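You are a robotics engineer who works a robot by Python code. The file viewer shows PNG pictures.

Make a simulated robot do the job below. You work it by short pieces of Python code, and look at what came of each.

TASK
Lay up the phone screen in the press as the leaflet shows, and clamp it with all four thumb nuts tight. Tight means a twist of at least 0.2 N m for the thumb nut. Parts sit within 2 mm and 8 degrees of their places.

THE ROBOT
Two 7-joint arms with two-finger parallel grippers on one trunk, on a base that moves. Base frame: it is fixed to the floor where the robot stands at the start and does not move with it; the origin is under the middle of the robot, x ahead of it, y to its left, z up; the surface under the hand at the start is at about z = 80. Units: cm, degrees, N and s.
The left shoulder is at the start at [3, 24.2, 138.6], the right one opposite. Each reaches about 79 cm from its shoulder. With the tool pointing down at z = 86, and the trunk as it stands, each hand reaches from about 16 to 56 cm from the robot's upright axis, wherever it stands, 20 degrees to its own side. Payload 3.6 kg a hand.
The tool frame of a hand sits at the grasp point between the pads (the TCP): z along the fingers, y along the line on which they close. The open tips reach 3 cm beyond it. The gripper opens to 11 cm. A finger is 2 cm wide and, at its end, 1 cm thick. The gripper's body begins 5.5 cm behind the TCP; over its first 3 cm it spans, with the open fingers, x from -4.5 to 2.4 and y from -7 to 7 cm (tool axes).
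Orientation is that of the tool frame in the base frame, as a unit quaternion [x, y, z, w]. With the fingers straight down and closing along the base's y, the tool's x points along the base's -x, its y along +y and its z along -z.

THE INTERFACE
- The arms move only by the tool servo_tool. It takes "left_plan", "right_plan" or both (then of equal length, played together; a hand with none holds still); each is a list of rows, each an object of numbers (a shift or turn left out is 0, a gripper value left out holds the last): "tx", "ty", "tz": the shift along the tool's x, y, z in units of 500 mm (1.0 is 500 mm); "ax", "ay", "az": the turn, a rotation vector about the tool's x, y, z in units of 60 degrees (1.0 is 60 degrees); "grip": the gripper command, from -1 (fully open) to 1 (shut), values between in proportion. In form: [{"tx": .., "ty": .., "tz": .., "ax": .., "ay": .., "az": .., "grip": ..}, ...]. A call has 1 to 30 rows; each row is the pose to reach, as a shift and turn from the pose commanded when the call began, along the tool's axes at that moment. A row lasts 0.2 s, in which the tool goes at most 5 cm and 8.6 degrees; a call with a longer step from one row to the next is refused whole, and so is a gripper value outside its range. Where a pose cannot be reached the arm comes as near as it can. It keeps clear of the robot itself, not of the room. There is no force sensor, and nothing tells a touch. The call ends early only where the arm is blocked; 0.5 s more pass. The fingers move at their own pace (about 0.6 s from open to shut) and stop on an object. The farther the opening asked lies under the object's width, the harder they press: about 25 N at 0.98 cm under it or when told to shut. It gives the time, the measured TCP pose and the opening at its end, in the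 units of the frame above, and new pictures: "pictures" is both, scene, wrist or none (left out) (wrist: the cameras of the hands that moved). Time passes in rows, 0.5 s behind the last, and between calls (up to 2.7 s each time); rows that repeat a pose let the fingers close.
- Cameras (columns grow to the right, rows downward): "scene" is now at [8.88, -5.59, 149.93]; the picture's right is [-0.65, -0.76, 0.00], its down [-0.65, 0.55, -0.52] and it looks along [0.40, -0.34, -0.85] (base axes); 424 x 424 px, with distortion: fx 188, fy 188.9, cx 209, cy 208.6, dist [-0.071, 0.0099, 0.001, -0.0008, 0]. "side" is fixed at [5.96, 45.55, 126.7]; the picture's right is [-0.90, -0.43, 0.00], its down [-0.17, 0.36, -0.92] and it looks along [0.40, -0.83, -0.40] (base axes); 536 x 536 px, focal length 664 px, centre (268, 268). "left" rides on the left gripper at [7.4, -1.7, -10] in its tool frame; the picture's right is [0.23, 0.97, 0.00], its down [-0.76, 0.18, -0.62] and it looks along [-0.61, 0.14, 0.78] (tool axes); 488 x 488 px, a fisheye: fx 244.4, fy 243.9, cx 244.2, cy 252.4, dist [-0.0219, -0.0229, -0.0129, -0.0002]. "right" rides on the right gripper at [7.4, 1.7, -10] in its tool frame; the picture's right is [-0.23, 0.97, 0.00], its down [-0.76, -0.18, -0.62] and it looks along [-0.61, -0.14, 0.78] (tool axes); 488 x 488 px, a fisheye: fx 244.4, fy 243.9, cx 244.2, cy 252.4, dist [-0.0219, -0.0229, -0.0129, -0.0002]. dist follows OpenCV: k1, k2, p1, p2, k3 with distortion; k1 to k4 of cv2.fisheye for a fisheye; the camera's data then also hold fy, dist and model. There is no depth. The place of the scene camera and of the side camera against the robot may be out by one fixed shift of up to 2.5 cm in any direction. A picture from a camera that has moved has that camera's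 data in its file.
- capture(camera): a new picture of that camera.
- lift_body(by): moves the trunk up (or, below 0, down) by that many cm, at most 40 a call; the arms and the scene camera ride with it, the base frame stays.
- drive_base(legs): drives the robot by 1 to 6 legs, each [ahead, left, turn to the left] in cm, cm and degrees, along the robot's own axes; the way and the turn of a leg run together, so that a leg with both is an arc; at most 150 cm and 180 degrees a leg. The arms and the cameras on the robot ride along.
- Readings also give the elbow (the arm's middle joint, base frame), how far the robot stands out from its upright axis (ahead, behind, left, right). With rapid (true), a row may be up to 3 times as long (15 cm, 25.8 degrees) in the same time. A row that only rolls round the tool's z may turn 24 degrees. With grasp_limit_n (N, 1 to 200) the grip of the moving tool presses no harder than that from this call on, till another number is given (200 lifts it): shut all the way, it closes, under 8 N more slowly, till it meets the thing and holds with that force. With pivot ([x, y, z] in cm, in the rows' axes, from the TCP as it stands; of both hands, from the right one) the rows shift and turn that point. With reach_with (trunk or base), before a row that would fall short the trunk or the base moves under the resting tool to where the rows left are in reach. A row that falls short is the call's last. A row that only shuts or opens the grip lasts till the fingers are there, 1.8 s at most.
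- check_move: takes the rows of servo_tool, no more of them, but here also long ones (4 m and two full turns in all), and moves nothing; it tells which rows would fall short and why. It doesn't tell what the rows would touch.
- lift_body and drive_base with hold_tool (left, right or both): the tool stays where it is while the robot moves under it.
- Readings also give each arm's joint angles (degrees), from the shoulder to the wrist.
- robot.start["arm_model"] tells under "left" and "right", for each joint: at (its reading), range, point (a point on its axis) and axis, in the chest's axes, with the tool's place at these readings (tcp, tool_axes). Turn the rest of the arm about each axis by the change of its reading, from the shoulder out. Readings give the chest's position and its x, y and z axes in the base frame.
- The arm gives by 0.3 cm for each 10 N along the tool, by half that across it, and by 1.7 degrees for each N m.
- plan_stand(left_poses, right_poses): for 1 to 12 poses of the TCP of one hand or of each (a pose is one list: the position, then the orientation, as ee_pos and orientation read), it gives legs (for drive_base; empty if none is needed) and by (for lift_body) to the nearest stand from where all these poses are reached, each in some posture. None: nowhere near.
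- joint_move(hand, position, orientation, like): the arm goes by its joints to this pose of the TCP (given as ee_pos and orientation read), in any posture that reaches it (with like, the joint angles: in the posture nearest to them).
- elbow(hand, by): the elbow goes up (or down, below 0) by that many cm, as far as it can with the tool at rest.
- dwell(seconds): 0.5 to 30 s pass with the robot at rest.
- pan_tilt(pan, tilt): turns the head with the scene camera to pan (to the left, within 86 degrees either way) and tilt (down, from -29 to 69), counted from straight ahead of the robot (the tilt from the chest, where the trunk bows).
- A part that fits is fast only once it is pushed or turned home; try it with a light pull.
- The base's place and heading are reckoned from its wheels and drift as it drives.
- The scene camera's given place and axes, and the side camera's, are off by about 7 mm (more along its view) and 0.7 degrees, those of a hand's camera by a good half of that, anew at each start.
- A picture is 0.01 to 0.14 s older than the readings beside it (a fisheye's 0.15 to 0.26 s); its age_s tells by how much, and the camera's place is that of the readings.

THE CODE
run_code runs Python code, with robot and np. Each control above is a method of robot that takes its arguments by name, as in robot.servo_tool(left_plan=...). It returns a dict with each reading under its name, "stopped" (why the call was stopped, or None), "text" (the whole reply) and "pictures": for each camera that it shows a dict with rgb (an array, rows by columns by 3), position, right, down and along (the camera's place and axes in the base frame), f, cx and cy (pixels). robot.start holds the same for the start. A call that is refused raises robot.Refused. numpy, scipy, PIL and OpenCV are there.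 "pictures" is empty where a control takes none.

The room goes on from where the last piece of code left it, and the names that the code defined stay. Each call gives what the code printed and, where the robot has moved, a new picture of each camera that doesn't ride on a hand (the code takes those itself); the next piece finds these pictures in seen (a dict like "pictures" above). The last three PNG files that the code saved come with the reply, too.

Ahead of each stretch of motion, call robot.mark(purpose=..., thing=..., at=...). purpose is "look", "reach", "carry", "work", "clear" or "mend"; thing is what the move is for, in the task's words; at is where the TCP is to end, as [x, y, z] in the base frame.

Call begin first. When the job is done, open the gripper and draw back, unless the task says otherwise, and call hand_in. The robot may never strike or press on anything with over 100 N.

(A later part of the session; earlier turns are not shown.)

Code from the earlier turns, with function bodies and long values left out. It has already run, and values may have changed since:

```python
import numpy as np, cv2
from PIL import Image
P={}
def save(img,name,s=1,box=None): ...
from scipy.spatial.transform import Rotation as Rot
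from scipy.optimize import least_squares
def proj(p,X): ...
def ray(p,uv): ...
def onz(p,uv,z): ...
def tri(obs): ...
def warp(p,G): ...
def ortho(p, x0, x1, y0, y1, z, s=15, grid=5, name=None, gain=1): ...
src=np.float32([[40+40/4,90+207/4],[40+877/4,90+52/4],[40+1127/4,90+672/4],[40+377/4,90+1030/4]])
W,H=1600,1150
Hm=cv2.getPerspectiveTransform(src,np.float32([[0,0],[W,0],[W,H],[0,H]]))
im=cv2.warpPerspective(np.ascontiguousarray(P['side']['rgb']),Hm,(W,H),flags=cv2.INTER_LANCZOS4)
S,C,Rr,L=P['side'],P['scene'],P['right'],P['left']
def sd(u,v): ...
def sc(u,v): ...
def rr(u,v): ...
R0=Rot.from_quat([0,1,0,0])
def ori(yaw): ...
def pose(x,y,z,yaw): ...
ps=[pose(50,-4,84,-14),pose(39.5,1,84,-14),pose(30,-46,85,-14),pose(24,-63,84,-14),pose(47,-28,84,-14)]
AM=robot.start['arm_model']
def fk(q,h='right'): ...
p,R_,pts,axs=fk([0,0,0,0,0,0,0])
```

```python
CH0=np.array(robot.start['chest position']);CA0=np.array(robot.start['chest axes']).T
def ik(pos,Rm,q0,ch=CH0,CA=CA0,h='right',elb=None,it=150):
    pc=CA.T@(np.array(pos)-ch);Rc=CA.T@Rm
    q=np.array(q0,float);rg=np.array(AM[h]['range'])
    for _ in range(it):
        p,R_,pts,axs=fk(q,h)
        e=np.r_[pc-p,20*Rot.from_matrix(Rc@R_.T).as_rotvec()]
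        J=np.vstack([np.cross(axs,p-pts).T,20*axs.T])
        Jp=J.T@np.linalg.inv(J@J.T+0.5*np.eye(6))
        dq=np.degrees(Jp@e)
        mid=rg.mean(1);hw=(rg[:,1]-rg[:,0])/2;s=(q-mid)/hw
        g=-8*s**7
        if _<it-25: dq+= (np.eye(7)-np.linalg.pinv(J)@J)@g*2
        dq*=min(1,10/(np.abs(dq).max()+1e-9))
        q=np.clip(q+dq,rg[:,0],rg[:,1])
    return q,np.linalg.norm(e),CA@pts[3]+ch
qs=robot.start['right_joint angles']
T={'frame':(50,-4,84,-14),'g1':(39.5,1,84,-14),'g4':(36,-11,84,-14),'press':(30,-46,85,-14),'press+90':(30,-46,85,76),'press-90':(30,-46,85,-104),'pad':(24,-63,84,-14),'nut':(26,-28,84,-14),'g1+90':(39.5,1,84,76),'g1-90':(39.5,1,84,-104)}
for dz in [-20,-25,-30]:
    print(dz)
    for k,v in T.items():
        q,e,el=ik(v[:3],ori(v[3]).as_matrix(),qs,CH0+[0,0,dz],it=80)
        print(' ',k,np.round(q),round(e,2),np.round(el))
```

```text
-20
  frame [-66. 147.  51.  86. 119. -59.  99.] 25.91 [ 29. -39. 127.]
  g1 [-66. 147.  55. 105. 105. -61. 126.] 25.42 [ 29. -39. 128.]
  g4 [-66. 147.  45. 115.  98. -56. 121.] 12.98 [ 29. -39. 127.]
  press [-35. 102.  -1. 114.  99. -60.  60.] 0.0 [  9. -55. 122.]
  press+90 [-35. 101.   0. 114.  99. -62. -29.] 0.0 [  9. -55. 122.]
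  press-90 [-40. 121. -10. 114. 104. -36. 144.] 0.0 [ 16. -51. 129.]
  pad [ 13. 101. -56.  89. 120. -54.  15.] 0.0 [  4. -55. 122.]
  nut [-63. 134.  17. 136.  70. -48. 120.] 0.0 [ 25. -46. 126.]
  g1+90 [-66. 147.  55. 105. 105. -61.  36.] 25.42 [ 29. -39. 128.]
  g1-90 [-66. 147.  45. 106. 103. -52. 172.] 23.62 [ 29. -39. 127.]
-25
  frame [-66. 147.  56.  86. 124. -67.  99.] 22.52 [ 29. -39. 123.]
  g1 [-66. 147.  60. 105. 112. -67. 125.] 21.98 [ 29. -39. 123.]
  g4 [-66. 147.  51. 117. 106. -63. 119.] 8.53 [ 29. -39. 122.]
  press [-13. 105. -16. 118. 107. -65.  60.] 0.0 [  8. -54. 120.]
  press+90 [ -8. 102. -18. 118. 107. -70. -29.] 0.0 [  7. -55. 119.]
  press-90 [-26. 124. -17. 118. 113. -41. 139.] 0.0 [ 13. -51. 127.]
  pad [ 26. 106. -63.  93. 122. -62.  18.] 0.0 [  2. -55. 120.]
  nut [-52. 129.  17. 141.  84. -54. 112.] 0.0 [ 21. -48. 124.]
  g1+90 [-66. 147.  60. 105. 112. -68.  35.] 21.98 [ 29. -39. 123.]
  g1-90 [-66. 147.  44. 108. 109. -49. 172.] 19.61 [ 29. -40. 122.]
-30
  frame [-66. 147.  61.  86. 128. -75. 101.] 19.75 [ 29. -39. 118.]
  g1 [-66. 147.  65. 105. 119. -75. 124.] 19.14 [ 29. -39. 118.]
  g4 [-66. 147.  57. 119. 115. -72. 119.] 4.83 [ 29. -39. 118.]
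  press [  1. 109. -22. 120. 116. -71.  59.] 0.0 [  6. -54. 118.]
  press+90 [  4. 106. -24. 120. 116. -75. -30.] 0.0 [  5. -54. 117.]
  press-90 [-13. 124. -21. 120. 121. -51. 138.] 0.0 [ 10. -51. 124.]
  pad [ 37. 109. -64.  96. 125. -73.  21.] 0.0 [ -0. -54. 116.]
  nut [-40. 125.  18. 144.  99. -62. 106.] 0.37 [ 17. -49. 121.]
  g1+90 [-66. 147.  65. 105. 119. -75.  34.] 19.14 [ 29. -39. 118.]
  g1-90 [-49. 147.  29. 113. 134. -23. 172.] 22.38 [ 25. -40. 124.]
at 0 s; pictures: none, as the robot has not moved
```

```python
rng=np.random.default_rng(0)
def ik_el(pos,Rm,q0,elz,ch=CH0,CA=CA0,h='right',it=60):
    pc=CA.T@(np.array(pos)-ch);Rc=CA.T@Rm
    q=np.array(q0,float);rg=np.array(AM[h]['range'])
    for _ in range(it):
        p,R_,pts,axs=fk(q,h)
        el=CA@pts[3]+ch
        Je=np.zeros(7);Je[:3]=(CA@np.cross(axs[:3],pts[3]-pts[:3]).T)[2]
        e=np.r_[pc-p,20*Rot.from_matrix(Rc@R_.T).as_rotvec(),0.1*(elz-el[2])]
        J=np.vstack([np.cross(axs,p-pts).T,20*axs.T,0.1*Je])
        dq=np.degrees(J.T@np.linalg.solve(J@J.T+0.05*np.eye(7),e))
        dq*=min(1,15/(np.abs(dq).max()+1e-9))
        q=np.clip(q+dq,rg[:,0],rg[:,1])
        if np.abs(dq).max()<0.02:break
    return q,np.linalg.norm(e[:6]),el
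for dz in [-20,-28]:
  for seed in ([70,40,-70,100,100,-100,60],[70,40,-70,100,-100,100,-60]):
    print(dz,seed)
    for k,v in T.items():
        if '90' in k: continue
        for de in (-8,0):
            q,e,el=ik_el(v[:3],ori(v[3]).as_matrix(),seed,138.6+dz+de,CH0+[0,0,dz])
            print(' ',k,np.round(q),round(e,2),np.round(el))
```

```text
-20 [70, 40, -70, 100, 100, -100, 60]
  frame [ 77.   9. -97.  66. 107. -90. 100.] 0.0 [ 33. -26. 111.]
  frame [  95.    1. -131.   66.  130.  -64.   88.] 0.0 [ 34. -23. 119.]
  g1 [  78.    9. -102.   89.  103.  -91.  124.] 0.0 [ 33. -26. 111.]
  g1 [  94.    2. -123.   89.  112.  -67.  117.] 0.0 [ 34. -23. 119.]
  g4 [  76.   32. -102.  111.   97.  -92.  124.] 0.0 [ 30. -38. 111.]
  g4 [  95.   25. -124.  111.   99.  -68.  121.] 0.0 [ 32. -35. 119.]
  press [-19.  76.   2. 114.  98. -94.  65.] 0.0 [  3. -54. 111.]
  press [ 131.   89. -147.  115.   99.  -75.   63.] 6.44 [  6. -55. 118.]
  pad [-46.  69.  36.  89. 103. -91.  28.] 0.0 [ -2. -54. 111.]
  pad [  74.   99. -106.   89.  112.  -67.   21.] 0.0 [  1. -55. 119.]
  nut [ 51.  71. -83. 136.  86. -93. 109.] 0.0 [ 13. -53. 111.]
  nut [  99.   64. -138.  136.   80.  -71.  112.] 0.0 [ 19. -51. 119.]
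-20 [70, 40, -70, 100, -100, 100, -60]
  frame [  77.    9.  -97.   66. -126.   90. -134.] 0.0 [ 33. -26. 111.]
  frame [  95.    1. -131.   66.  -85.   64. -127.] 0.0 [ 34. -23. 119.]
  g1 [  78.    9. -102.   89. -131.   91. -110.] 0.0 [ 33. -26. 111.]
  g1 [  94.    2. -123.   89. -104.   67. -100.] 0.0 [ 34. -23. 119.]
  g4 [  76.   32. -102.  111. -137.   92. -110.] 0.0 [ 30. -38. 111.]
  g4 [  95.   25. -124.  111. -119.   68.  -97.] 0.0 [ 32. -35. 119.]
  press [ -19.   76.    2.  114. -138.   94. -171.] 0.0 [  3. -54. 111.]
  press [ 131.   91. -147.  115. -125.   77. -160.] 9.13 [  6. -55. 118.]
  pad [ -47.   69.   36.   89. -131.   90. -172.] 11.79 [ -2. -54. 111.]
  pad [  73.   99. -105.   89. -104.   67. -172.] 8.15 [  1. -55. 119.]
  nut [  51.   71.  -83.  136. -150.   93. -126.] 0.0 [ 13. -53. 111.]
  nut [  99.   64. -138.  136. -139.   71. -107.] 0.0 [ 19. -51. 119.]
-28 [70, 40, -70, 100, 100, -100, 60]
  frame [  75.   11.  -79.   73.  110. -113.  111.] 0.0 [ 33. -28. 103.]
  frame [  93.   10. -107.   73.  122.  -88.  101.] 0.0 [ 34. -27. 111.]
  g1 [  76.   11.  -86.   95.  112. -113.  134.] 0.01 [ 33. -27. 103.]
  g1 [  93.    9. -105.   95.  116.  -89.  125.] 0.0 [ 34. -26. 111.]
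  g4 [  74.   34.  -85.  117.  112. -113.  133.] 0.0 [ 29. -39. 103.]
  g4 [  93.   32. -107.  117.  110.  -90.  126.] 0.0 [ 31. -38. 111.]
  press [ -23.   74.   22.  120.  114. -116.   75.] 0.0 [  2. -54. 103.]
  press [ 78.  94. -90. 119. 112. -92.  67.] 0.0 [  3. -56. 111.]
  pad [ -47.   67.   52.   95.  112. -113.   38.] 0.0 [ -3. -54. 103.]
  pad [  87.  106. -101.   95.  116.  -89.   29.] 0.0 [ -3. -55. 111.]
  nut [  40.   72.  -54.  143.  108. -113.  117.] 0.0 [ 12. -53. 103.]
  nut [  98.   74. -117.  143.  101.  -91.  112.] 0.0 [ 14. -53. 111.]
-28 [70, 40, -70, 100, -100, 100, -60]
  frame [  75.   11.  -79.   73. -144.  113. -143.] 0.0 [ 33. -28. 103.]
  frame [  93.   10. -107.   73. -109.   88. -130.] 0.0 [ 34. -27. 111.]
  g1 [  76.   11.  -86.   95. -142.  113. -120.] 0.0 [ 33. -27. 103.]
  g1 [  93.    9. -105.   95. -116.   89. -107.] 0.0 [ 34. -26. 111.]
  g4 [  74.   34.  -85.  117. -142.  113. -121.] 0.0 [ 29. -39. 103.]
  g4 [  93.   32. -107.  117. -123.   90. -107.] 0.0 [ 31. -38. 111.]
  press [ -23.   74.   22.  120. -143.  115. -172.] 3.42 [  2. -54. 103.]
  press [  78.   95.  -90.  120. -124.   92. -168.] 0.0 [  3. -56. 111.]
  pad [ -48.   67.   52.   95. -141.  112. -172.] 15.23 [ -3. -54. 103.]
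  pad [  87.  106. -101.   95. -116.   89. -172.] 10.74 [ -3. -55. 111.]
  nut [  40.   72.  -54.  143. -147.  113. -137.] 0.0 [ 12. -53. 103.]
  nut [  98.   74. -117.  143. -133.   91. -122.] 0.0 [ 14. -53. 111.]
at 0 s; pictures: none, as the robot has not moved
```

```python
from scipy.spatial.transform import Slerp
import pickle
ST={'r':robot.start}
def upd(r):
    if 'right_ee_pos' in r: ST['r']=r
    return r
def cur(h='right'):
    r=ST['r']; return np.array(r[h+'_ee_pos'],float),Rot.from_quat(r[h+'_orientation'])
def yaw_of(R):
    m=(R*R0.inv()).as_matrix(); return np.degrees(np.arctan2(m[1,0]-m[0,1],m[0,0]+m[1,1]))
def tilt_of(R): return np.round(R.as_matrix()[:2,2]*57.3,2)
def g_of(w): return float(np.clip(1-2*w/11.0,-1,1))
def mkrow(p0,Rq0,p,R,g=None):
    d=Rq0.inv().apply(np.array(p)-p0)/50; a=np.degrees((Rq0.inv()*R).as_rotvec())/60
    row=dict(tx=float(d[0]),ty=float(d[1]),tz=float(d[2]),ax=float(a[0]),ay=float(a[1]),az=float(a[2]))
    if g is not None: row['grip']=float(g)
    return row
def status(r,h='right'):
    p,R=cur(h)
    print('t',r.get('time'),h,np.round(p,2),'yaw',round(yaw_of(R),2),'tilt',tilt_of(R),'w',r[h+'_width'],'q',r[h+'_joint angles'],'el',r[h+'_elbow'],'stopped',r['stopped'])
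def path(p0,y0,wps,v=4.0,w=8.0,rad=3.0,acc=1.6,vend=0.5,yspan=(0,1)):
    # polyline with rounded corners; yaw runs from y0 to the last waypoint's; returns positions,yaws per row
    pts=[np.array(p0,float)]+[np.array(a[:3],float) for a in wps]; y1=wps[-1][3]
    dense=[pts[0]]
    for i in range(1,len(pts)-1):
        a,b,c=pts[i-1],pts[i],pts[i+1]; la,lc=np.linalg.norm(b-a),np.linalg.norm(c-b)
        ra=min(rad,la*(0.7 if i==1 else 0.5));rc=min(rad,lc*(0.7 if i==len(pts)-2 else 0.5))
        s=b+(a-b)/max(la,1e-9)*ra;e=b+(c-b)/max(lc,1e-9)*rc
        for t in np.linspace(0,1,12): dense.append((1-t)**2*s+2*t*(1-t)*b+t*t*e)
    dense.append(pts[-1]);dense=np.array(dense)
    sl=np.r_[0,np.cumsum(np.linalg.norm(np.diff(dense,axis=0),axis=1))];Ltot=max(sl[-1],1e-6)
    u=np.linspace(0,1,600);Pp=np.stack([np.interp(u*Ltot,sl,dense[:,k]) for k in range(3)],1)
    Y=y0+(y1-y0)*np.clip((u-yspan[0])/(yspan[1]-yspan[0]),0,1)
    ds=Ltot/599;s=u*Ltot
    vv=np.minimum(v,np.minimum(np.sqrt(2*acc*s+0.6**2),np.sqrt(2*acc*0.6*(Ltot-s)+vend**2)))
    dt=np.maximum(ds/vv[1:],np.abs(np.diff(Y))/w);t=np.r_[0,np.cumsum(dt)]
    n=max(1,int(np.ceil(t[-1])));ti=np.arange(1,n+1)*t[-1]/n
    return np.stack([np.interp(ti,t,Pp[:,k]) for k in range(3)],1),np.interp(ti,t,Y)
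YAW={'right':0.0,'left':0.0}
def nyaw(h='right'):
    y=yaw_of(cur(h)[1]); return y+360*round((YAW[h]-y)/360)
def plan(wps,h='right',width=None,gfrom=0,**k):
    p0,Rq=cur(h);Ps,Ys=path(p0,nyaw(h),wps,**k)
    return [mkrow(p0,Rq,p,ori(y),g_of(width) if (width is not None and i>=gfrom*len(Ps)) else None) for i,(p,y) in enumerate(zip(Ps,Ys))]
def move(wps,h='right',width=None,gfrom=0,check=False,extra={},**k):
    p0,Rq=cur(h);Ps,Ys=path(p0,nyaw(h),wps,**k);n=len(Ps)
    gs=[g_of(width) if (width is not None and i>=gfrom*n) else None for i in range(n)]
    if check:
        st=int(np.ceil(n/30));idx=list(range(n-1,-1,-st))[::-1]
        print(n,robot.check_move(**{h+'_plan':[mkrow(p0,Rq,Ps[i],ori(Ys[i])) for i in idx]})['text']);return
    nc=int(np.ceil(n/30));bd=np.linspace(0,n,nc+1).astype(int)
    for a,b in zip(bd[:-1],bd[1:]):
        r=upd(robot.servo_tool(**{h+'_plan':[mkrow(p0,Rq,Ps[i],ori(Ys[i]),gs[i]) for i in range(a,b)]},**extra))
        p0,Rq=Ps[b-1],ori(Ys[b-1]);YAW[h]=Ys[b-1]
        if r['stopped']: print(r['text']);break
    status(r,h);return r
SH=[]
def shot(tag='',cam='right'):
    r=robot.capture(camera=cam);upd(r);p=dict(r['pictures'][cam])
    rr_=ST['r'];p.update(tag=tag,cam=cam,ee=np.array(rr_['right_ee_pos']),q=np.array(rr_['right_orientation']),w=rr_['right_width'])
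    if cam=='right': SH.append(p);print('shot',len(SH)-1,tag,p['ee'],p['w'])
    return p
print(robot.capture(camera='right')['text'])
shot('start')
move([(44,28,116,0)],h='left',check=True)
q,e,el=ik_el((36,-11,120),ori(-14).as_matrix(),[93,30,-107,110,110,-90,120],138,CH0);print(q,e,el)
```

```text
taken
shot 0 start [ 30.55 -36.35 114.13] 10.99
10 every row is in reach
[  89.82394871   34.33160642  -87.48515404  119.04657276  126.23016795
 -112.39408888  135.43561621] 0.0007493190664694616 [ 30.42287303 -39.38802633 138.00336598]
at 0 s; pictures: scene, side
```

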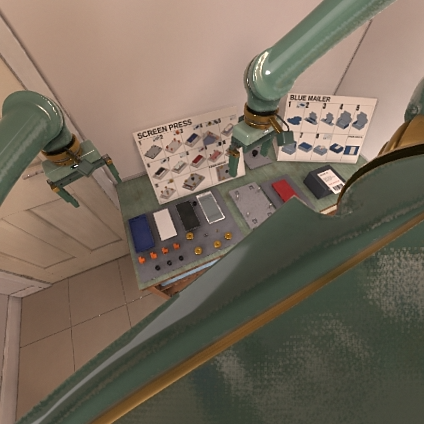

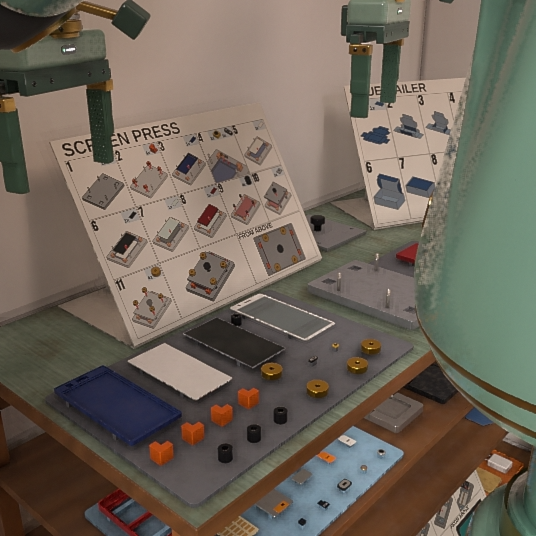

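```python
robot.mark(purpose='clear',thing='left hand out of the work area',at=[44,28,116])
move([(44,28,116,0)],h='left')
robot.mark(purpose='reach',thing='corner guide',at=[36,-11,93])
r=upd(robot.joint_move(hand='right',position=[36,-11,118],orientation=list(ori(-14).as_quat()),like=[90,34,-90,119,124,-108,133]));status(r);YAW['right']=-14
shot('above g4 high')
if not r['stopped']:
    r=upd(robot.lift_body(by=-25));status(r);print(r['text'])
    p=shot('above g4');save(p,'a.png',2)
```

```text
t 2.4 left [ 44.05  27.9  115.94] yaw -0.11 tilt [-0.11 -0.11] w 10.99 q [62.9, 50.9, -58.5, 104.8, 120.6, -128.1, 93.2] el [22.69, 47.04, 129.45] stopped None
t 6.7 right [ 35.94 -10.98 117.92] yaw -14.01 tilt [-0.23  0.03] w 10.99 q [91.1, 34.3, -92.9, 118.9, 121.8, -106.0, 132.3] el [30.05, -39.13, 138.44] stopped None
shot 1 above g4 high [ 35.94 -10.98 117.92] 10.99
t 10.3 right [ 35.95 -11.04  93.05] yaw -14.14 tilt [-0.11  0.01] w 10.99 q [119.6, 32.2, -111.2, 131.5, 119.2, -84.9, 134.3] el [35.81, -38.38, 120.61] stopped None
time: 10.3
left_ee_pos: [44.04, 27.82, 91.15]
left_orientation: [0.001, 1.0, -0.001, -0.001]
left_width: 10.99
left_joint angles: [85.9, 62.0, -77.6, 119.7, 120.1, -112.9, 93.9]
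left_elbow: [25.76, 50.54, 109.56]
right_ee_pos: [35.95, -11.04, 93.05]
right_orientation: [0.123, 0.992, 0.0, -0.001]
right_width: 10.99
right_joint angles: [119.6, 32.2, -111.2, 131.5, 119.2, -84.9, 134.3]
right_elbow: [35.81, -38.38, 120.61]
trunk travel left (down, up): [-25.0, 51.3]
robot x, y, heading: [0.01, 0.25, -0.1]
stands out: [49.4, 27.4, 57.2, 45.4]
chest position: [7.1, 0.06, 113.61]
chest axes: [[0.9804, 0.0, -0.1969], [0.0, 1.0, 0.0], [0.1969, 0.0, 0.9804]]
head pan, tilt: [-40.5, 58.4]
shot 2 above g4 [ 35.95 -11.04  93.05] 10.99
at 10 s; pictures: scene, side, a.png
```

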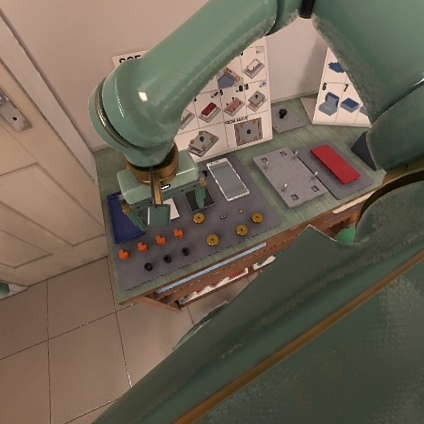

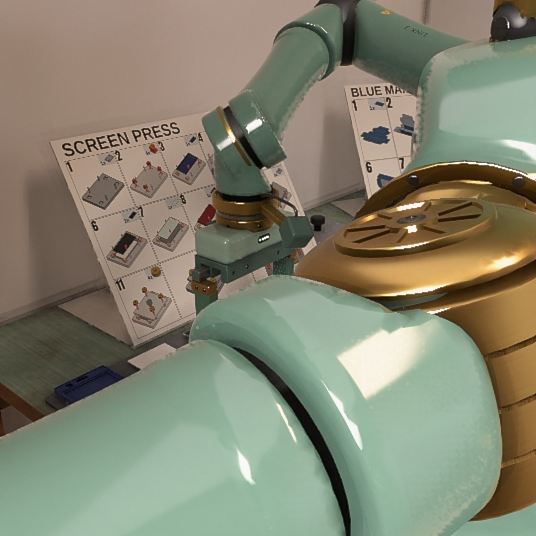

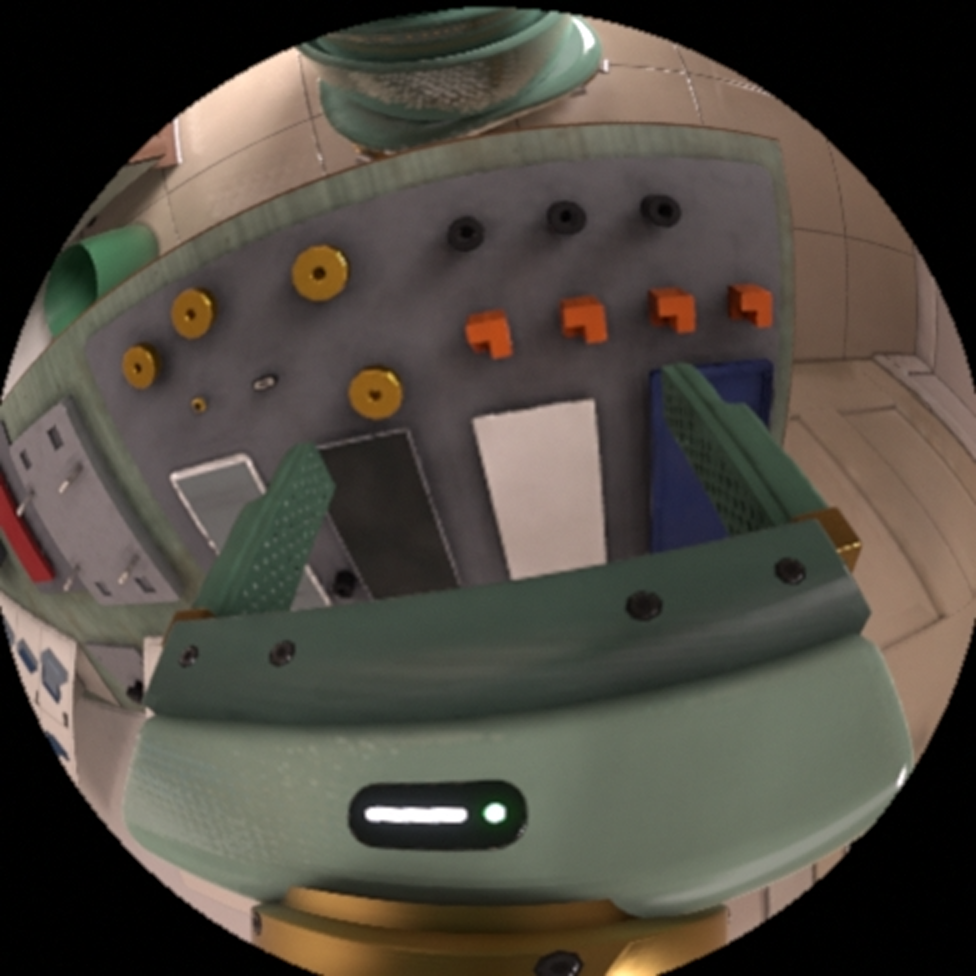

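```python
TH=-14.0
def W2T(X):
    X=np.array(X,float);c,s=np.cos(np.radians(TH)),np.sin(np.radians(TH));o=X.copy();o[...,0]=c*X[...,0]+s*X[...,1];o[...,1]=-s*X[...,0]+c*X[...,1];return o
def T2W(X):
    X=np.array(X,float);c,s=np.cos(np.radians(TH)),np.sin(np.radians(TH));o=X.copy();o[...,0]=c*X[...,0]-s*X[...,1];o[...,1]=s*X[...,0]+c*X[...,1];return o
def orthoT(p,u0,u1,v0,v1,z,s=30,grid=2,name=None,gain=1,gam=1,polys=()):
    us=u1-(np.arange(int((u1-u0)*s)))/s; vs=v1-(np.arange(int((v1-v0)*s)))/s
    G=T2W(np.stack(np.broadcast_arrays(us[:,None],vs[None,:],z),-1))
    im=warp(p,G)
    im=np.clip(255*(im/255.*gain)**gam,0,255).astype(np.uint8)
    if grid:
        for x in np.arange(np.ceil(u0/grid)*grid,u1,grid):
            v=int(round((u1-x)*s)); cv2.putText(im,'%g'%x,(2,v-2),0,0.45,(0,255,255),1)
            for y in np.arange(np.ceil(v0/grid)*grid,v1,grid):
                u=int(round((v1-y)*s)); cv2.drawMarker(im,(u,v),(0,255,255),0,5,1)
        for y in np.arange(np.ceil(v0/grid)*grid,v1,grid):
            u=int(round((v1-y)*s)); cv2.putText(im,'%g'%y,(u+2,12),0,0.45,(0,255,255),1)
    for pl in polys:
        pl=np.array(pl,float);X=T2W(pl);d=X-p['position'];Xz=W2T(p['position']+d*((z-p['position'][2])/d[:,2])[:,None])
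        pt=np.stack([(v1-Xz[:,1])*s,(u1-Xz[:,0])*s],1)
        cv2.polylines(im,[np.round(pt*16).astype(np.int32)],True,(0,255,0),1,cv2.LINE_AA,4)
    if name: Image.fromarray(im).save(name)
    return im
def crop(p,box,s,name,gain=1,gam=1,pts=None,polys=(),tick=10):
    im=np.array(p['rgb'])[box[1]:box[3],box[0]:box[2]]
    im=cv2.resize(im,None,fx=s,fy=s,interpolation=cv2.INTER_CUBIC)
    im=np.clip(255*(im/255.*gain)**gam,0,255).astype(np.uint8)
    f=lambda uv:(np.array(uv,float)-box[:2]+0.5)*s-0.5
    if tick:
        for u in range(int(np.ceil(box[0]/tick)*tick),box[2],tick):
            x=int(round(f((u,0))[0]));cv2.line(im,(x,0),(x,6),(0,255,255));cv2.putText(im,str(u),(x-10,18),0,0.38,(0,255,255),1)
        for v in range(int(np.ceil(box[1]/tick)*tick),box[3],tick):
            y=int(round(f((0,v))[1]));cv2.line(im,(0,y),(6,y),(0,255,255));cv2.putText(im,str(v),(8,y+4),0,0.38,(0,255,255),1)
    if pts is not None:
        for a in pts: cv2.circle(im,tuple(np.round(f(a)*16).astype(int)),24,(0,255,0),-1,cv2.LINE_AA,4)
    for pl in polys:
        cv2.polylines(im,[np.round(f(pl)*16).astype(np.int32)],True,(0,255,0),1,cv2.LINE_AA,4)
    if name: Image.fromarray(im).save(name)
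    return im
orthoT(SH[2],28,60,-32,16,81.3,25,name='a.png',gam=0.8)
orthoT(SH[1],28,60,-32,16,81.3,25,name='b.png',gam=0.8)
crop(SH[2],(210,90,400,200),7,'c.png',gam=0.7)
```

```text
at 10 s; pictures: a.png, b.png, c.png
```

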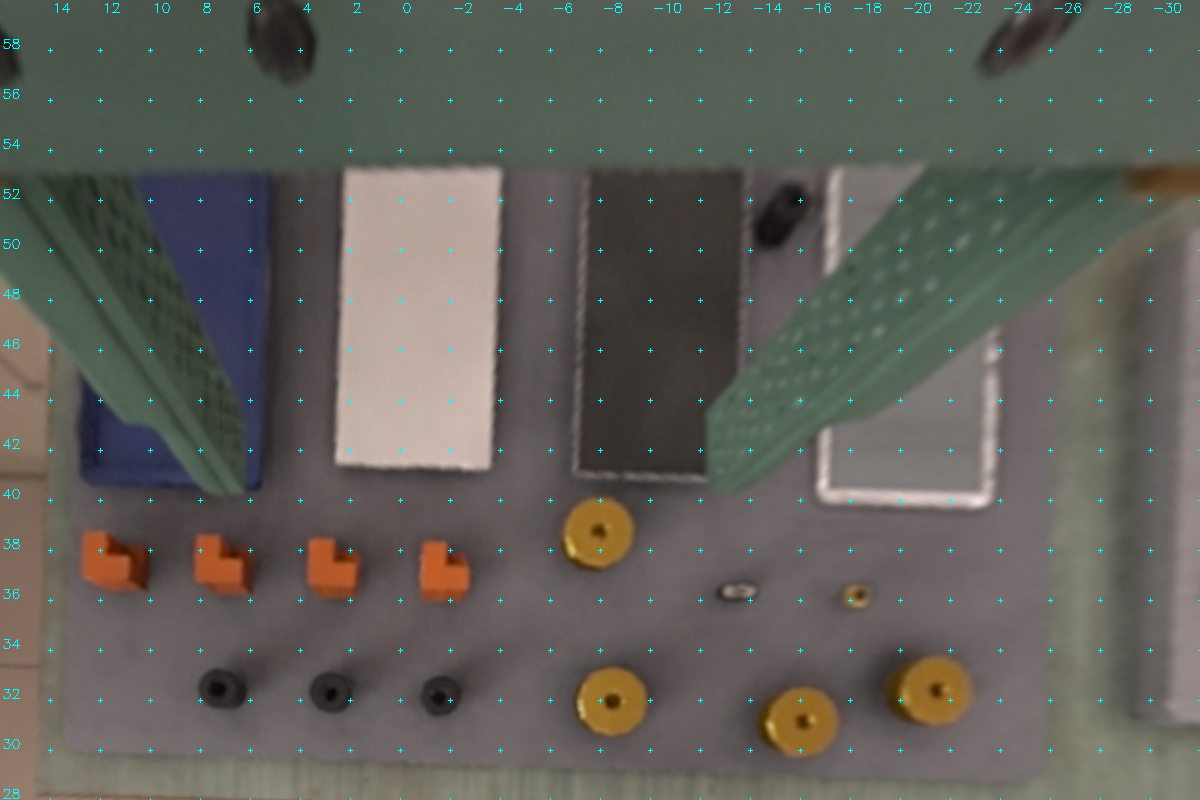

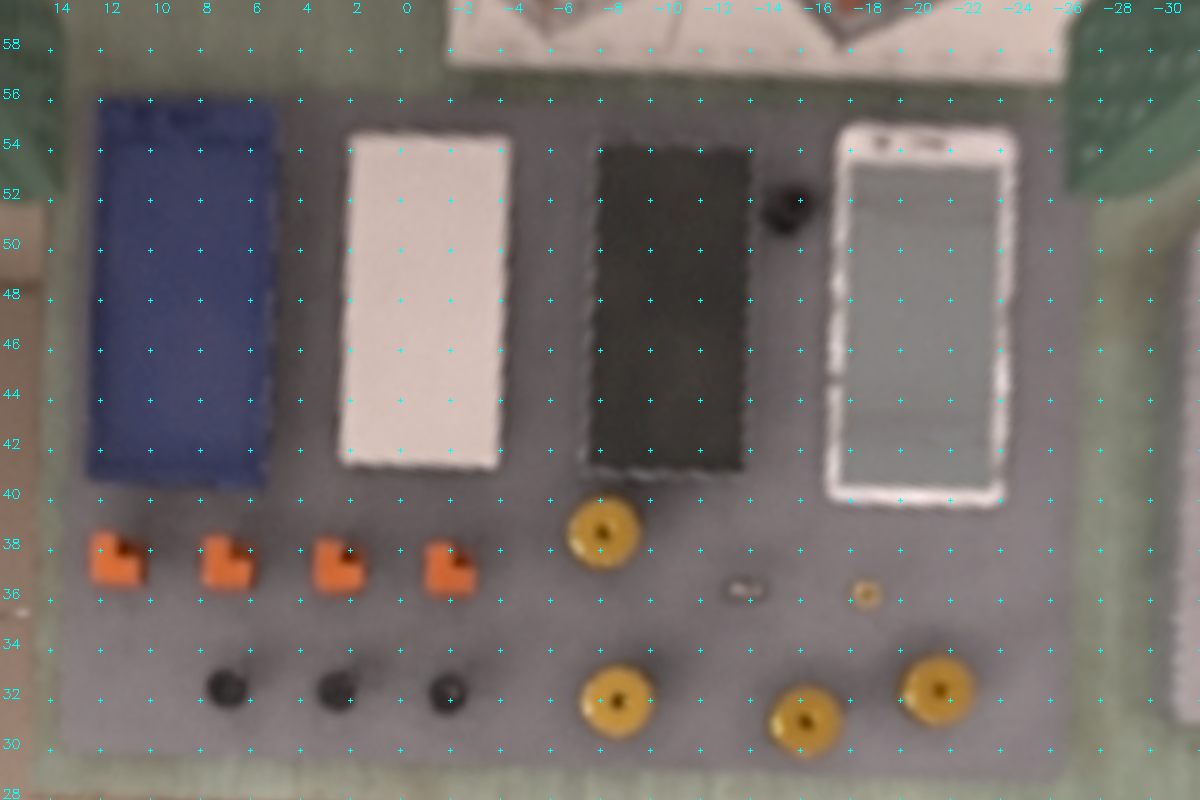

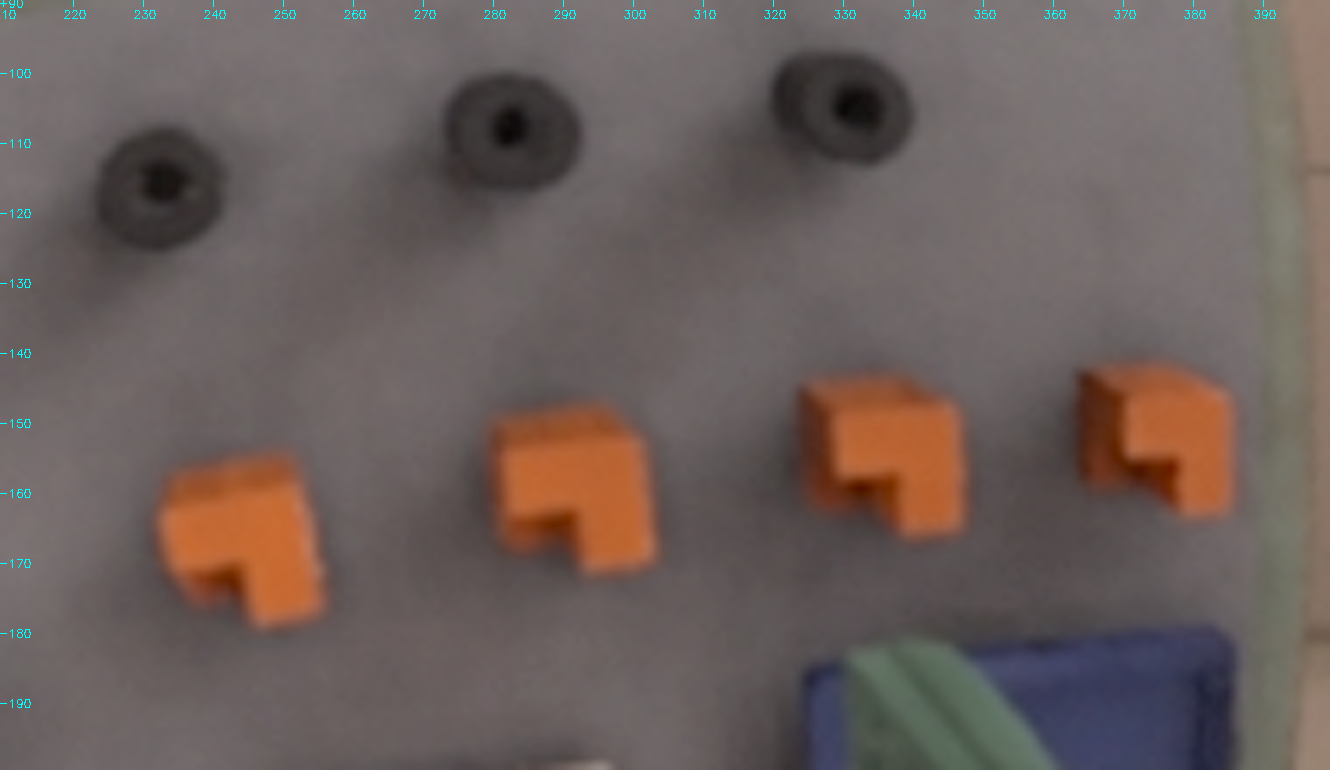

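```python
from scipy.ndimage import map_coordinates, gaussian_filter, gaussian_filter1d
TH=-15.6
CAL=np.zeros(6)   # rot (deg), trans (cm) in the camera frame
def corr(p,cal=None,dp=None):
    cal=CAL if cal is None else cal
    Rc=np.stack([p['right'],p['down'],p['along']],1);U,_,Vt=np.linalg.svd(Rc);Rc=U@Vt
    pos=p['position']+Rc@cal[3:];Rn=Rc@Rot.from_rotvec(np.radians(cal[:3])).as_matrix()
    if dp is not None:
        Q=Rot.from_rotvec(np.radians(dp[:3])).as_matrix();Rn=Q@Rn;pos=p['ee']+Q@(pos-p['ee'])+dp[3:]
    o=dict(p);o.update(position=pos,right=Rn[:,0],down=Rn[:,1],along=Rn[:,2]);return o
def place(pts,u,v,a,z=0):
    pts=np.array(pts,float);c,s=np.cos(np.radians(a)),np.sin(np.radians(a));o=pts.copy()
    o[:,0]=u+c*pts[:,0]-s*pts[:,1];o[:,1]=v+s*pts[:,0]+c*pts[:,1];o[:,2]+=z;return o
def box(a0,a1,b0,b1,z0,z1): return np.array([[a,b,z] for z in (z0,z1) for a,b in ((a0,b0),(a1,b0),(a1,b1),(a0,b1))],float)
def cyl(r,z0,z1,n=32): return np.array([[r*np.cos(t),r*np.sin(t),z] for z in (z0,z1) for t in np.arange(n)*2*np.pi/n])
def rrect(a,b,rc,z0,z1):
    o=[]
    for z in (z0,z1):
        for k,(sa,sb) in enumerate(((1,1),(-1,1),(-1,-1),(1,-1))):
            for t in np.linspace(0,90,5)+90*k: o.append([sa*(a-rc)+rc*np.cos(np.radians(t)),sb*(b-rc)+rc*np.sin(np.radians(t)),z])
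    return np.array(o)
def toplane(c,X,z0):
    d=X-c;return c[:2]+d[:,:2]*((z0-c[2])/d[:,2])[:,None]
def hull(q):
    i=cv2.convexHull((q-q.mean(0)).astype(np.float32),returnPoints=False)[:,0];h=q[i]
    keep=np.linalg.norm(h-np.roll(h,1,0),axis=1)>1e-5;h=h[keep]
    if np.sum(h[:,0]*np.roll(h[:,1],-1)-h[:,1]*np.roll(h[:,0],-1))<0:h=h[::-1]
    return h
def sdf(hs,q):
    o=[]
    for h in hs:
        e=np.roll(h,-1,0)-h;n=np.stack([e[:,1],-e[:,0]],1)/np.linalg.norm(e,axis=1)[:,None]
        o.append((q@n.T-(h*n).sum(1)).max(1))
    return np.min(o,0)
def hulls(p,parts,z0): return [hull(toplane(p['position'],T2W(x),z0)) for x in parts]
def chan(p,kind):
    key='ch_'+kind;cache=CH.setdefault(id(p['rgb']),{'keep':p['rgb']})
    if key not in cache:
        a=(np.array(p['rgb'])/255.)
        R_,G_,B_=a[...,0],a[...,1],a[...,2]
        cache[key]={'orange':R_-0.5*(G_+B_),'yellow':0.5*(R_+G_)-B_,'bright':a.mean(2),'dark':-a.mean(2),'blue':B_-0.5*(R_+G_),'red':R_-0.5*(G_+B_),'notgreen':0.5*(R_+B_)-G_}[kind]
    return cache[key]
CH={}
def greenmask(p):
    cache=CH.setdefault(id(p['rgb']),{'keep':p['rgb']})
    if 'gm' not in cache:
        a=gaussian_filter(np.array(p['rgb'],float),(0.8,0.8,0));m=(a[...,1]>a[...,0]*1.04+1)&(a[...,1]>a[...,2]*1.04+1)
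        m=cv2.morphologyEx(m.astype(np.uint8),cv2.MORPH_OPEN,np.ones((3,3),np.uint8))
        m|=(a.sum(2)<6).astype(np.uint8)
        cache['gm']=cv2.dilate(m,np.ones((5,5),np.uint8))>0
    return cache['gm']
def edges(p,parts,z0,kind,rng_=3,step=1.5,thr=0.012,usegm=True,filt=None):
    hs=hulls(p,parts,z0);dist=np.linalg.norm(np.r_[hs[0].mean(0),z0]-p['position']);ds=step*dist/p['f']
    Q=[];N=[]
    for h in hs:
        e=np.roll(h,-1,0)-h;l=np.linalg.norm(e,axis=1);cl=np.r_[0,np.cumsum(l)];s=np.arange(ds/2,cl[-1],ds);i=np.searchsorted(cl,s)-1
        q=h[i]+e[i]*((s-cl[i])/l[i])[:,None];n=np.stack([e[i,1],-e[i,0]],1)/l[i,None]
        ok=(sdf(hs,q+n*0.02)>0.015)&((l[i]<3*ds)|(np.minimum(s-cl[i],cl[i+1]-s)>ds*0.9));Q.append(q[ok]);N.append(n[ok])
    Q=np.vstack(Q);N=np.vstack(N)
    if filt is not None:
        ok=filt(W2T(Q),W2T(N));Q=Q[ok];N=N[ok]
    if len(Q)==0: return np.zeros((0,2))
    f3=lambda q:proj(p,np.c_[q,np.full(len(q),z0)])
    uv=f3(Q);t=f3(Q+0.01*np.stack([-N[:,1],N[:,0]],1))-uv;n=np.stack([t[:,1],-t[:,0]],1);n/=np.linalg.norm(n,axis=1)[:,None]
    n*=np.sign(((f3(Q+0.01*N)-uv)*n).sum(1))[:,None]
    ss=np.arange(-rng_-1.5,rng_+1.51,0.25);pp=uv[:,None]+n[:,None]*ss[None,:,None]
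    pr=map_coordinates(chan(p,kind),[pp[...,1],pp[...,0]],order=3,mode='nearest')
    g=-gaussian_filter1d(pr,2.5,axis=1,order=1)*4
    k=g[:,6:-6].argmax(1)+6;ar=np.arange(len(k));a,b,c=g[ar,k-1],g[ar,k],g[ar,k+1]
    off=np.clip(0.5*(a-c)/np.minimum(a-2*b+c,-1e-9),-1,1)
    o=uv+n*(ss[k]+off*0.25)[:,None];ok=(b>thr)&(k>6)&(k<len(ss)-7)&(o.min(1)>2)&(o.max(1)<p['rgb'].shape[0]-3)
    o=o[ok]
    if usegm and len(o): o=o[~greenmask(p)[np.round(o[:,1]).astype(int),np.round(o[:,0]).astype(int)]]
    return o
def camrays(p,uv): return ray(p,uv)@np.linalg.inv(np.stack([p['right'],p['down'],p['along']]))
def resid(p,rc,parts,z0):
    D=rc@np.stack([p['right'],p['down'],p['along']]);t=(z0-p['position'][2])/D[:,2];q=p['position'][:2]+D[:,:2]*t[:,None]
    return sdf(hulls(p,parts,z0),q)*p['f']/t*np.sqrt(np.abs(D[:,2]))
def outline(p,parts,z0):
    o=[]
    for h in hulls(p,parts,z0):
        hh=np.vstack([np.linspace(a,b,6,endpoint=False) for a,b in zip(h,np.roll(h,-1,0))]);o.append(proj(p,np.c_[hh,np.full(len(hh),z0)]))
    return o
V={}   # named parameters
OBJ={}
def guide_parts(u,v,a,zt,V):
    s=V['gs']/2;n=s-V['gn'];H=V['gH']
    return [place(b,u,v,a,zt) for b in (box(-s,n,-s,s,-H,0),box(-s,s,-n,s,-H,0),box(-s,s,-s,s,-H,-H+V['gb']))]
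V.update(gs=1.7,gn=0.8,gH=1.9,gb=0.5,gz=82.0,nr=1.38,nH=1.0,nz=81.3)
def T14(u,v):
    c,s=np.cos(np.radians(-14)),np.sin(np.radians(-14));return W2T([c*u-s*v,s*u+c*v])
for i,(u,v) in enumerate([(37.55,11.2),(37.45,6.8),(37.25,2.4),(37.15,-1.9)]):
    a=T14(u,v);V.update({'g%du'%i:a[0],'g%dv'%i:a[1],'g%da'%i:0.})
    OBJ['g%d'%i]=(lambda V,i=i:guide_parts(V['g%du'%i],V['g%dv'%i],V['g%da'%i],V['gz'],V),82,'orange',{})
for i,(u,v) in enumerate([(38.7,-8.0),(31.95,-8.5),(31.15,-16.1),(32.4,-21.45)]):
    a=T14(u,v);V.update({'n%du'%i:a[0],'n%dv'%i:a[1]})
    OBJ['n%d'%i]=(lambda V,i=i:[place(cyl(V['nr'],-V['nH'],0),V['n%du'%i],V['n%dv'%i],0,V['nz'])],81,'yellow',{})
a=T14(48,-0.85);V.update(wu=a[0],wv=a[1],wa=0.,wl=13.2,ww=6.3,wz=81.3)
OBJ['w']=(lambda V:[place(box(-V['wl']/2,V['wl']/2,-V['ww']/2,V['ww']/2,-0.1,0),V['wu'],V['wv'],V['wa'],V['wz'])],81.3,'bright',{'step':3})
DP={}
def cam(i): return corr(SH[i],CAL,DP.get(i))
def fit(obs,free,cal=False,dps=(),prior={},iters=(4,2,1.5),sig=0.6,verbose=True,sdp=(0.06,0.03)):
    global CAL
    V0={k:V[k] for k in prior}
    for rg in iters:
        E=[]
        for i,o in obs:
            f,z0,kind,kw=OBJ[o];p=cam(i);uv=edges(p,f(V),z0,kind,rg,**kw)
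            if len(uv)>2:E.append((i,o,camrays(p,uv),uv))
        x0=np.r_[[V[k] for k in free],CAL if cal else [],np.ravel([DP.get(i,np.zeros(6)) for i in dps])]
        def un(x):
            Vv=dict(V);Vv.update(zip(free,x));n=len(free);c=x[n:n+6] if cal else CAL;n+=6*cal
            D=dict(DP);D.update({i:x[n+6*j:n+6*j+6] for j,i in enumerate(dps)});return Vv,c,D
        def fun(x,split=False):
            Vv,c,D=un(x);cs={i:corr(SH[i],c,D.get(i)) for i in set(e[0] for e in E)};ps={o:OBJ[o][0](Vv) for o in set(e[1] for e in E)}
            rs=[resid(cs[i],rc,ps[o],OBJ[o][1]) for i,o,rc,_ in E]
            if split:return rs
            r=np.concatenate(rs);r=np.sign(r)*np.sqrt(0.25*np.log1p(r*r/0.25))/sig
            pr=[(Vv[k]-(s[0] if isinstance(s,tuple) else V0[k]))/(s[1] if isinstance(s,tuple) else s) for k,s in prior.items()]
            return np.r_[r,pr,(c/np.array([.4,.4,.4,.4,.4,.4])) if cal else [],np.ravel([D[i]/np.repeat(sdp,3) for i in dps])]
        s=least_squares(lambda d:fun(x0+d),np.zeros(len(x0)),method='lm',max_nfev=12*(len(x0)+1),diff_step=None);x=x0+s.x
        Vv,c,D=un(x);V.update(Vv);CAL=np.array(c);DP.update(D)
    sd_=np.sqrt(np.diag(np.linalg.pinv(s.jac.T@s.jac)))
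    if verbose:
        print(' '.join('%s=%.3f(%.2f)'%(k,V[k],sd_[j]) for j,k in enumerate(free)))
        if cal:print('CAL',np.round(CAL,3),np.round(sd_[len(free):len(free)+6],2))
        for i in dps:print('dp',i,np.round(DP[i],3))
        print('res',' '.join('%d%s:%d/%.2f'%(e[0],e[1],len(r),np.median(np.abs(r))) for e,r in zip(E,fun(x,True))))
    return E
def show(i,objs,bx,s,name,E=None,**k):
    p=cam(i);pl=[l for o in objs for l in outline(p,OBJ[o][0](V),OBJ[o][1])]
    return crop(p,bx,s,name,polys=pl,**k)
objs=['g0','g1','g2','g3','n0','n1','n2','n3','w']
obs=[(i,o) for i in (0,1,2) for o in objs]
free=[k for k in V if k not in('gb',)]
import time;t=time.time()
E=fit(obs,free,cal=True,dps=(0,1,2),prior={'gH':0.3,'nH':0.2,'gn':0.2});print(time.time()-t)
show(2,objs,(50,90,400,300),4,'a.png',gam=0.7);show(0,objs,(260,80,440,220),6,'b.png',gam=0.8)
```

```text
gs=1.761(0.01) gn=0.861(0.03) gH=1.701(0.04) gz=81.924(0.41) nr=1.327(0.01) nH=-0.143(0.04) nz=81.255(0.41) g0u=36.884(0.28) g0v=12.892(0.35) g0a=-1.351(1.20) g1u=36.889(0.28) g1v=8.462(0.34) g1a=-1.699(1.21) g2u=36.882(0.27) g2v=4.057(0.34) g2a=-0.613(0.92) g3u=36.878(0.27) g3v=-0.376(0.34) g3a=0.032(0.87) n0u=38.568(0.27) n0v=-6.468(0.34) n1u=31.867(0.28) n1v=-7.229(0.36) n2u=31.299(0.28) n2v=-14.765(0.36) n3u=32.696(0.28) n3v=-19.969(0.35) wu=47.731(0.26) wv=0.984(0.31) wa=-0.107(0.25) wl=13.110(0.06) ww=6.302(0.03) wz=81.026(0.41)
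CAL [ 0.216  0.441  0.018  0.095 -0.234 -0.19 ] [0.12 0.14 0.17 0.36 0.34 0.36]
dp 0 [-0.032  0.017  0.002 -0.005 -0.006 -0.003]
dp 1 [ 0.031 -0.021  0.039  0.011  0.015 -0.005]
dp 2 [ 0.004 -0.003 -0.035 -0.006 -0.009  0.008]
res 0g0:30/0.23 0g1:29/0.13 0g2:36/0.10 0g3:34/0.33 0n0:29/0.12 0n1:29/0.14 0n2:31/0.15 0n3:31/0.10 0w:33/0.09 1g0:29/0.13 1g1:30/0.07 1g2:28/0.16 1g3:30/0.22 1n0:28/0.11 1n1:29/0.07 1n2:28/0.10 1n3:27/0.09 1w:58/0.11 2g0:78/0.19 2g1:68/0.22 2g2:78/0.19 2g3:74/0.20 2n0:56/0.13 2n1:59/0.12 2n2:52/0.10 2n3:46/0.12 2w:86/0.10
26.277814149856567
at 10 s; pictures: a.png, b.png
```

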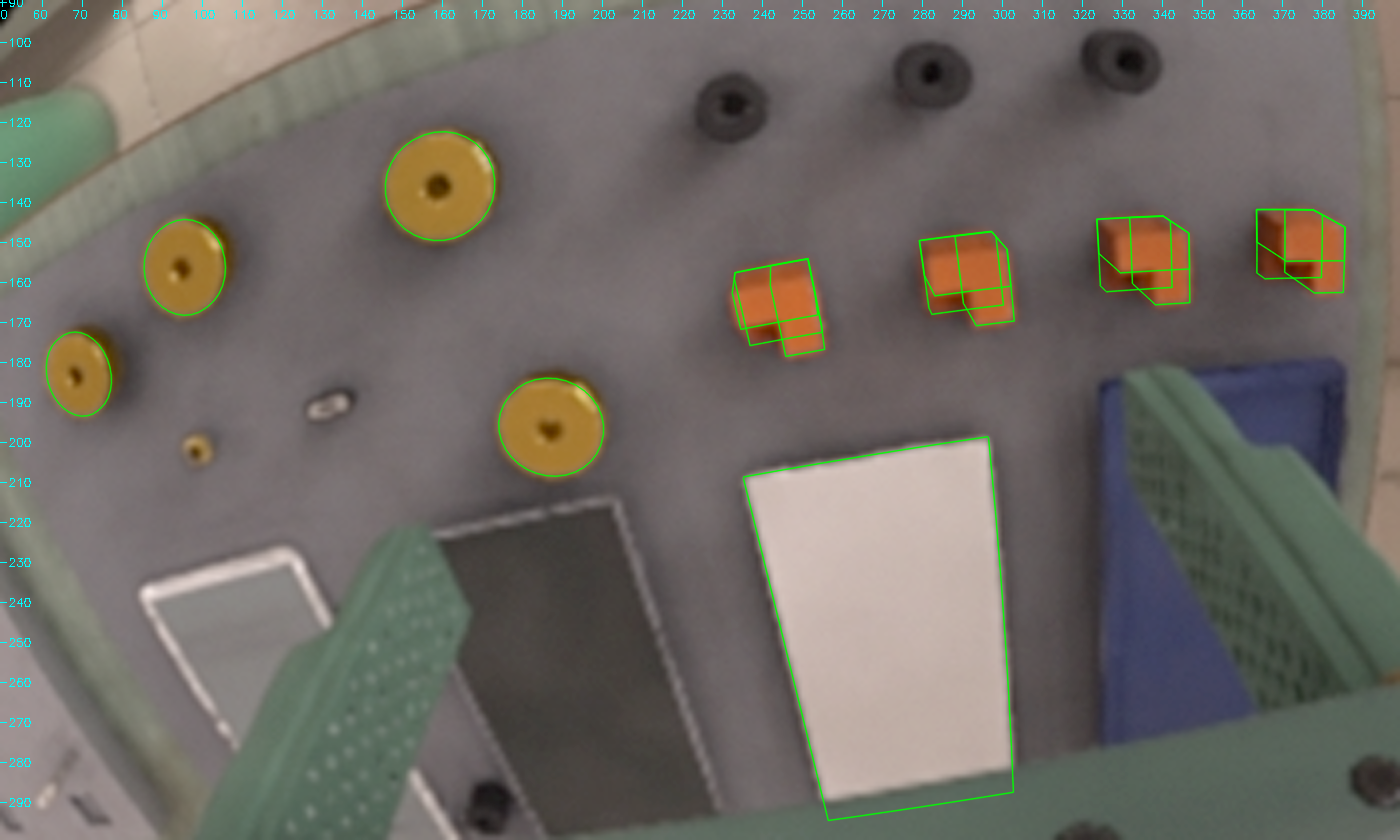

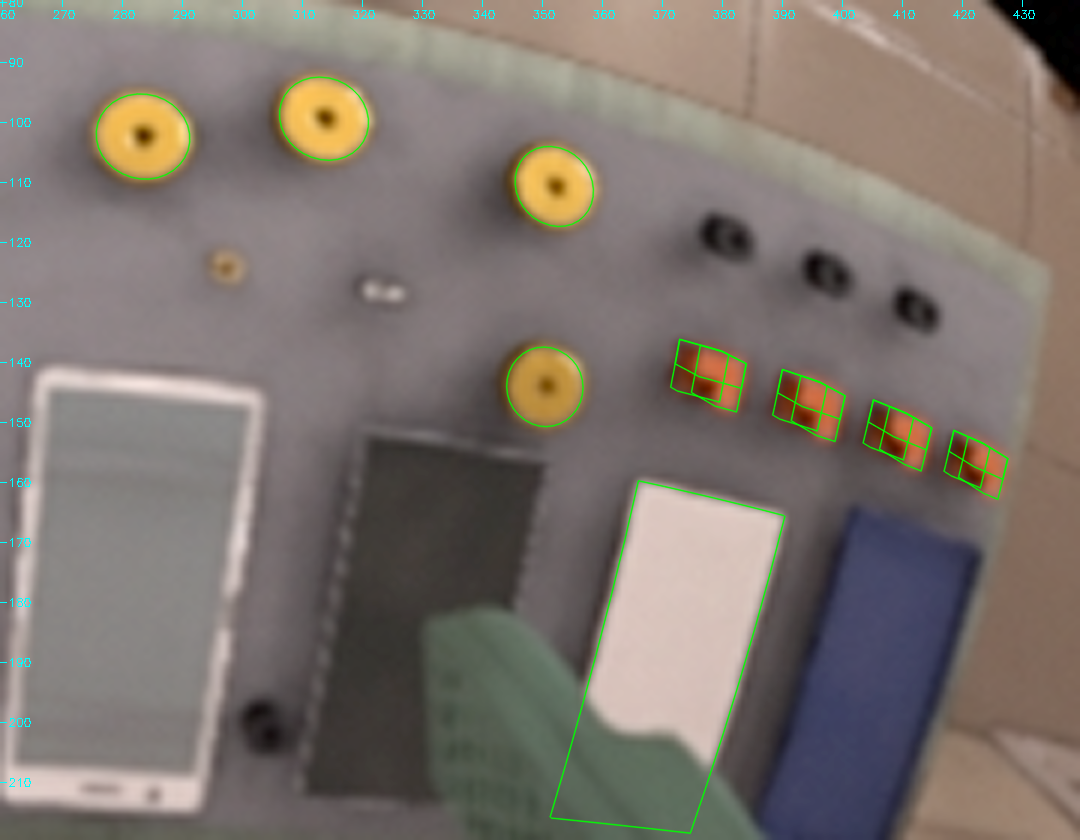

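```python
def Rcam(p):
    Rc=np.stack([p['right'],p['down'],p['along']],1);U,_,Vt=np.linalg.svd(Rc);return U@Vt
def mount():
    Rs=Rot.from_matrix([Rot.from_quat(p['q']).as_matrix().T@Rcam(p) for p in SH]).mean().as_matrix()
    ts=np.array([(Rcam(p)@Rs.T).T@(p['position']-p['ee']) for p in SH]);return Rs,ts
MR,ts=mount();print(np.round(MR.T,4),ts)
def toolR(p): return Rcam(p)@MR.T
def tool2w(p,X): return p['ee']+np.array(X,float)@toolR(p).T
def w2tool(p,X): return (np.array(X,float)-p['ee'])@toolR(p)
def fingerpolys(i):
    p=cam(i);w=SH[i]['w']/2;o=[]
    for s in (1,-1):
        o.append(proj(p,tool2w(SH[i],[[1,s*w,3],[-1,s*w,3],[-1,s*w,0],[1,s*w,0]])))
        o.append(proj(p,tool2w(SH[i],[[1,s*w,3],[1,s*(w+1),3],[1,s*(w+1),0],[1,s*w,0]])))
    return o
a=crop(SH[1],(100,205,190,315),8,None,polys=fingerpolys(1),gam=0.7);b=crop(SH[1],(315,170,405,280),8,None,polys=fingerpolys(1),gam=0.7)
Image.fromarray(np.hstack([a,b])).save('a.png')
a=crop(SH[0],(100,205,190,315),8,None,gam=0.7);b=crop(SH[2],(315,170,405,280),8,None,gam=0.7)
Image.fromarray(np.hstack([a,b])).save('b.png')
```

```text
[[-0.2272  0.9738  0.0014]
 [-0.7619 -0.1769 -0.6231]
 [-0.6066 -0.1426  0.7821]] [[  7.30560244   1.86073251 -10.08756401]
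 [  7.47495043   1.79453027 -10.19095075]
 [  7.45741305   1.96440184  -9.94965909]]
at 10 s; pictures: a.png, b.png
```

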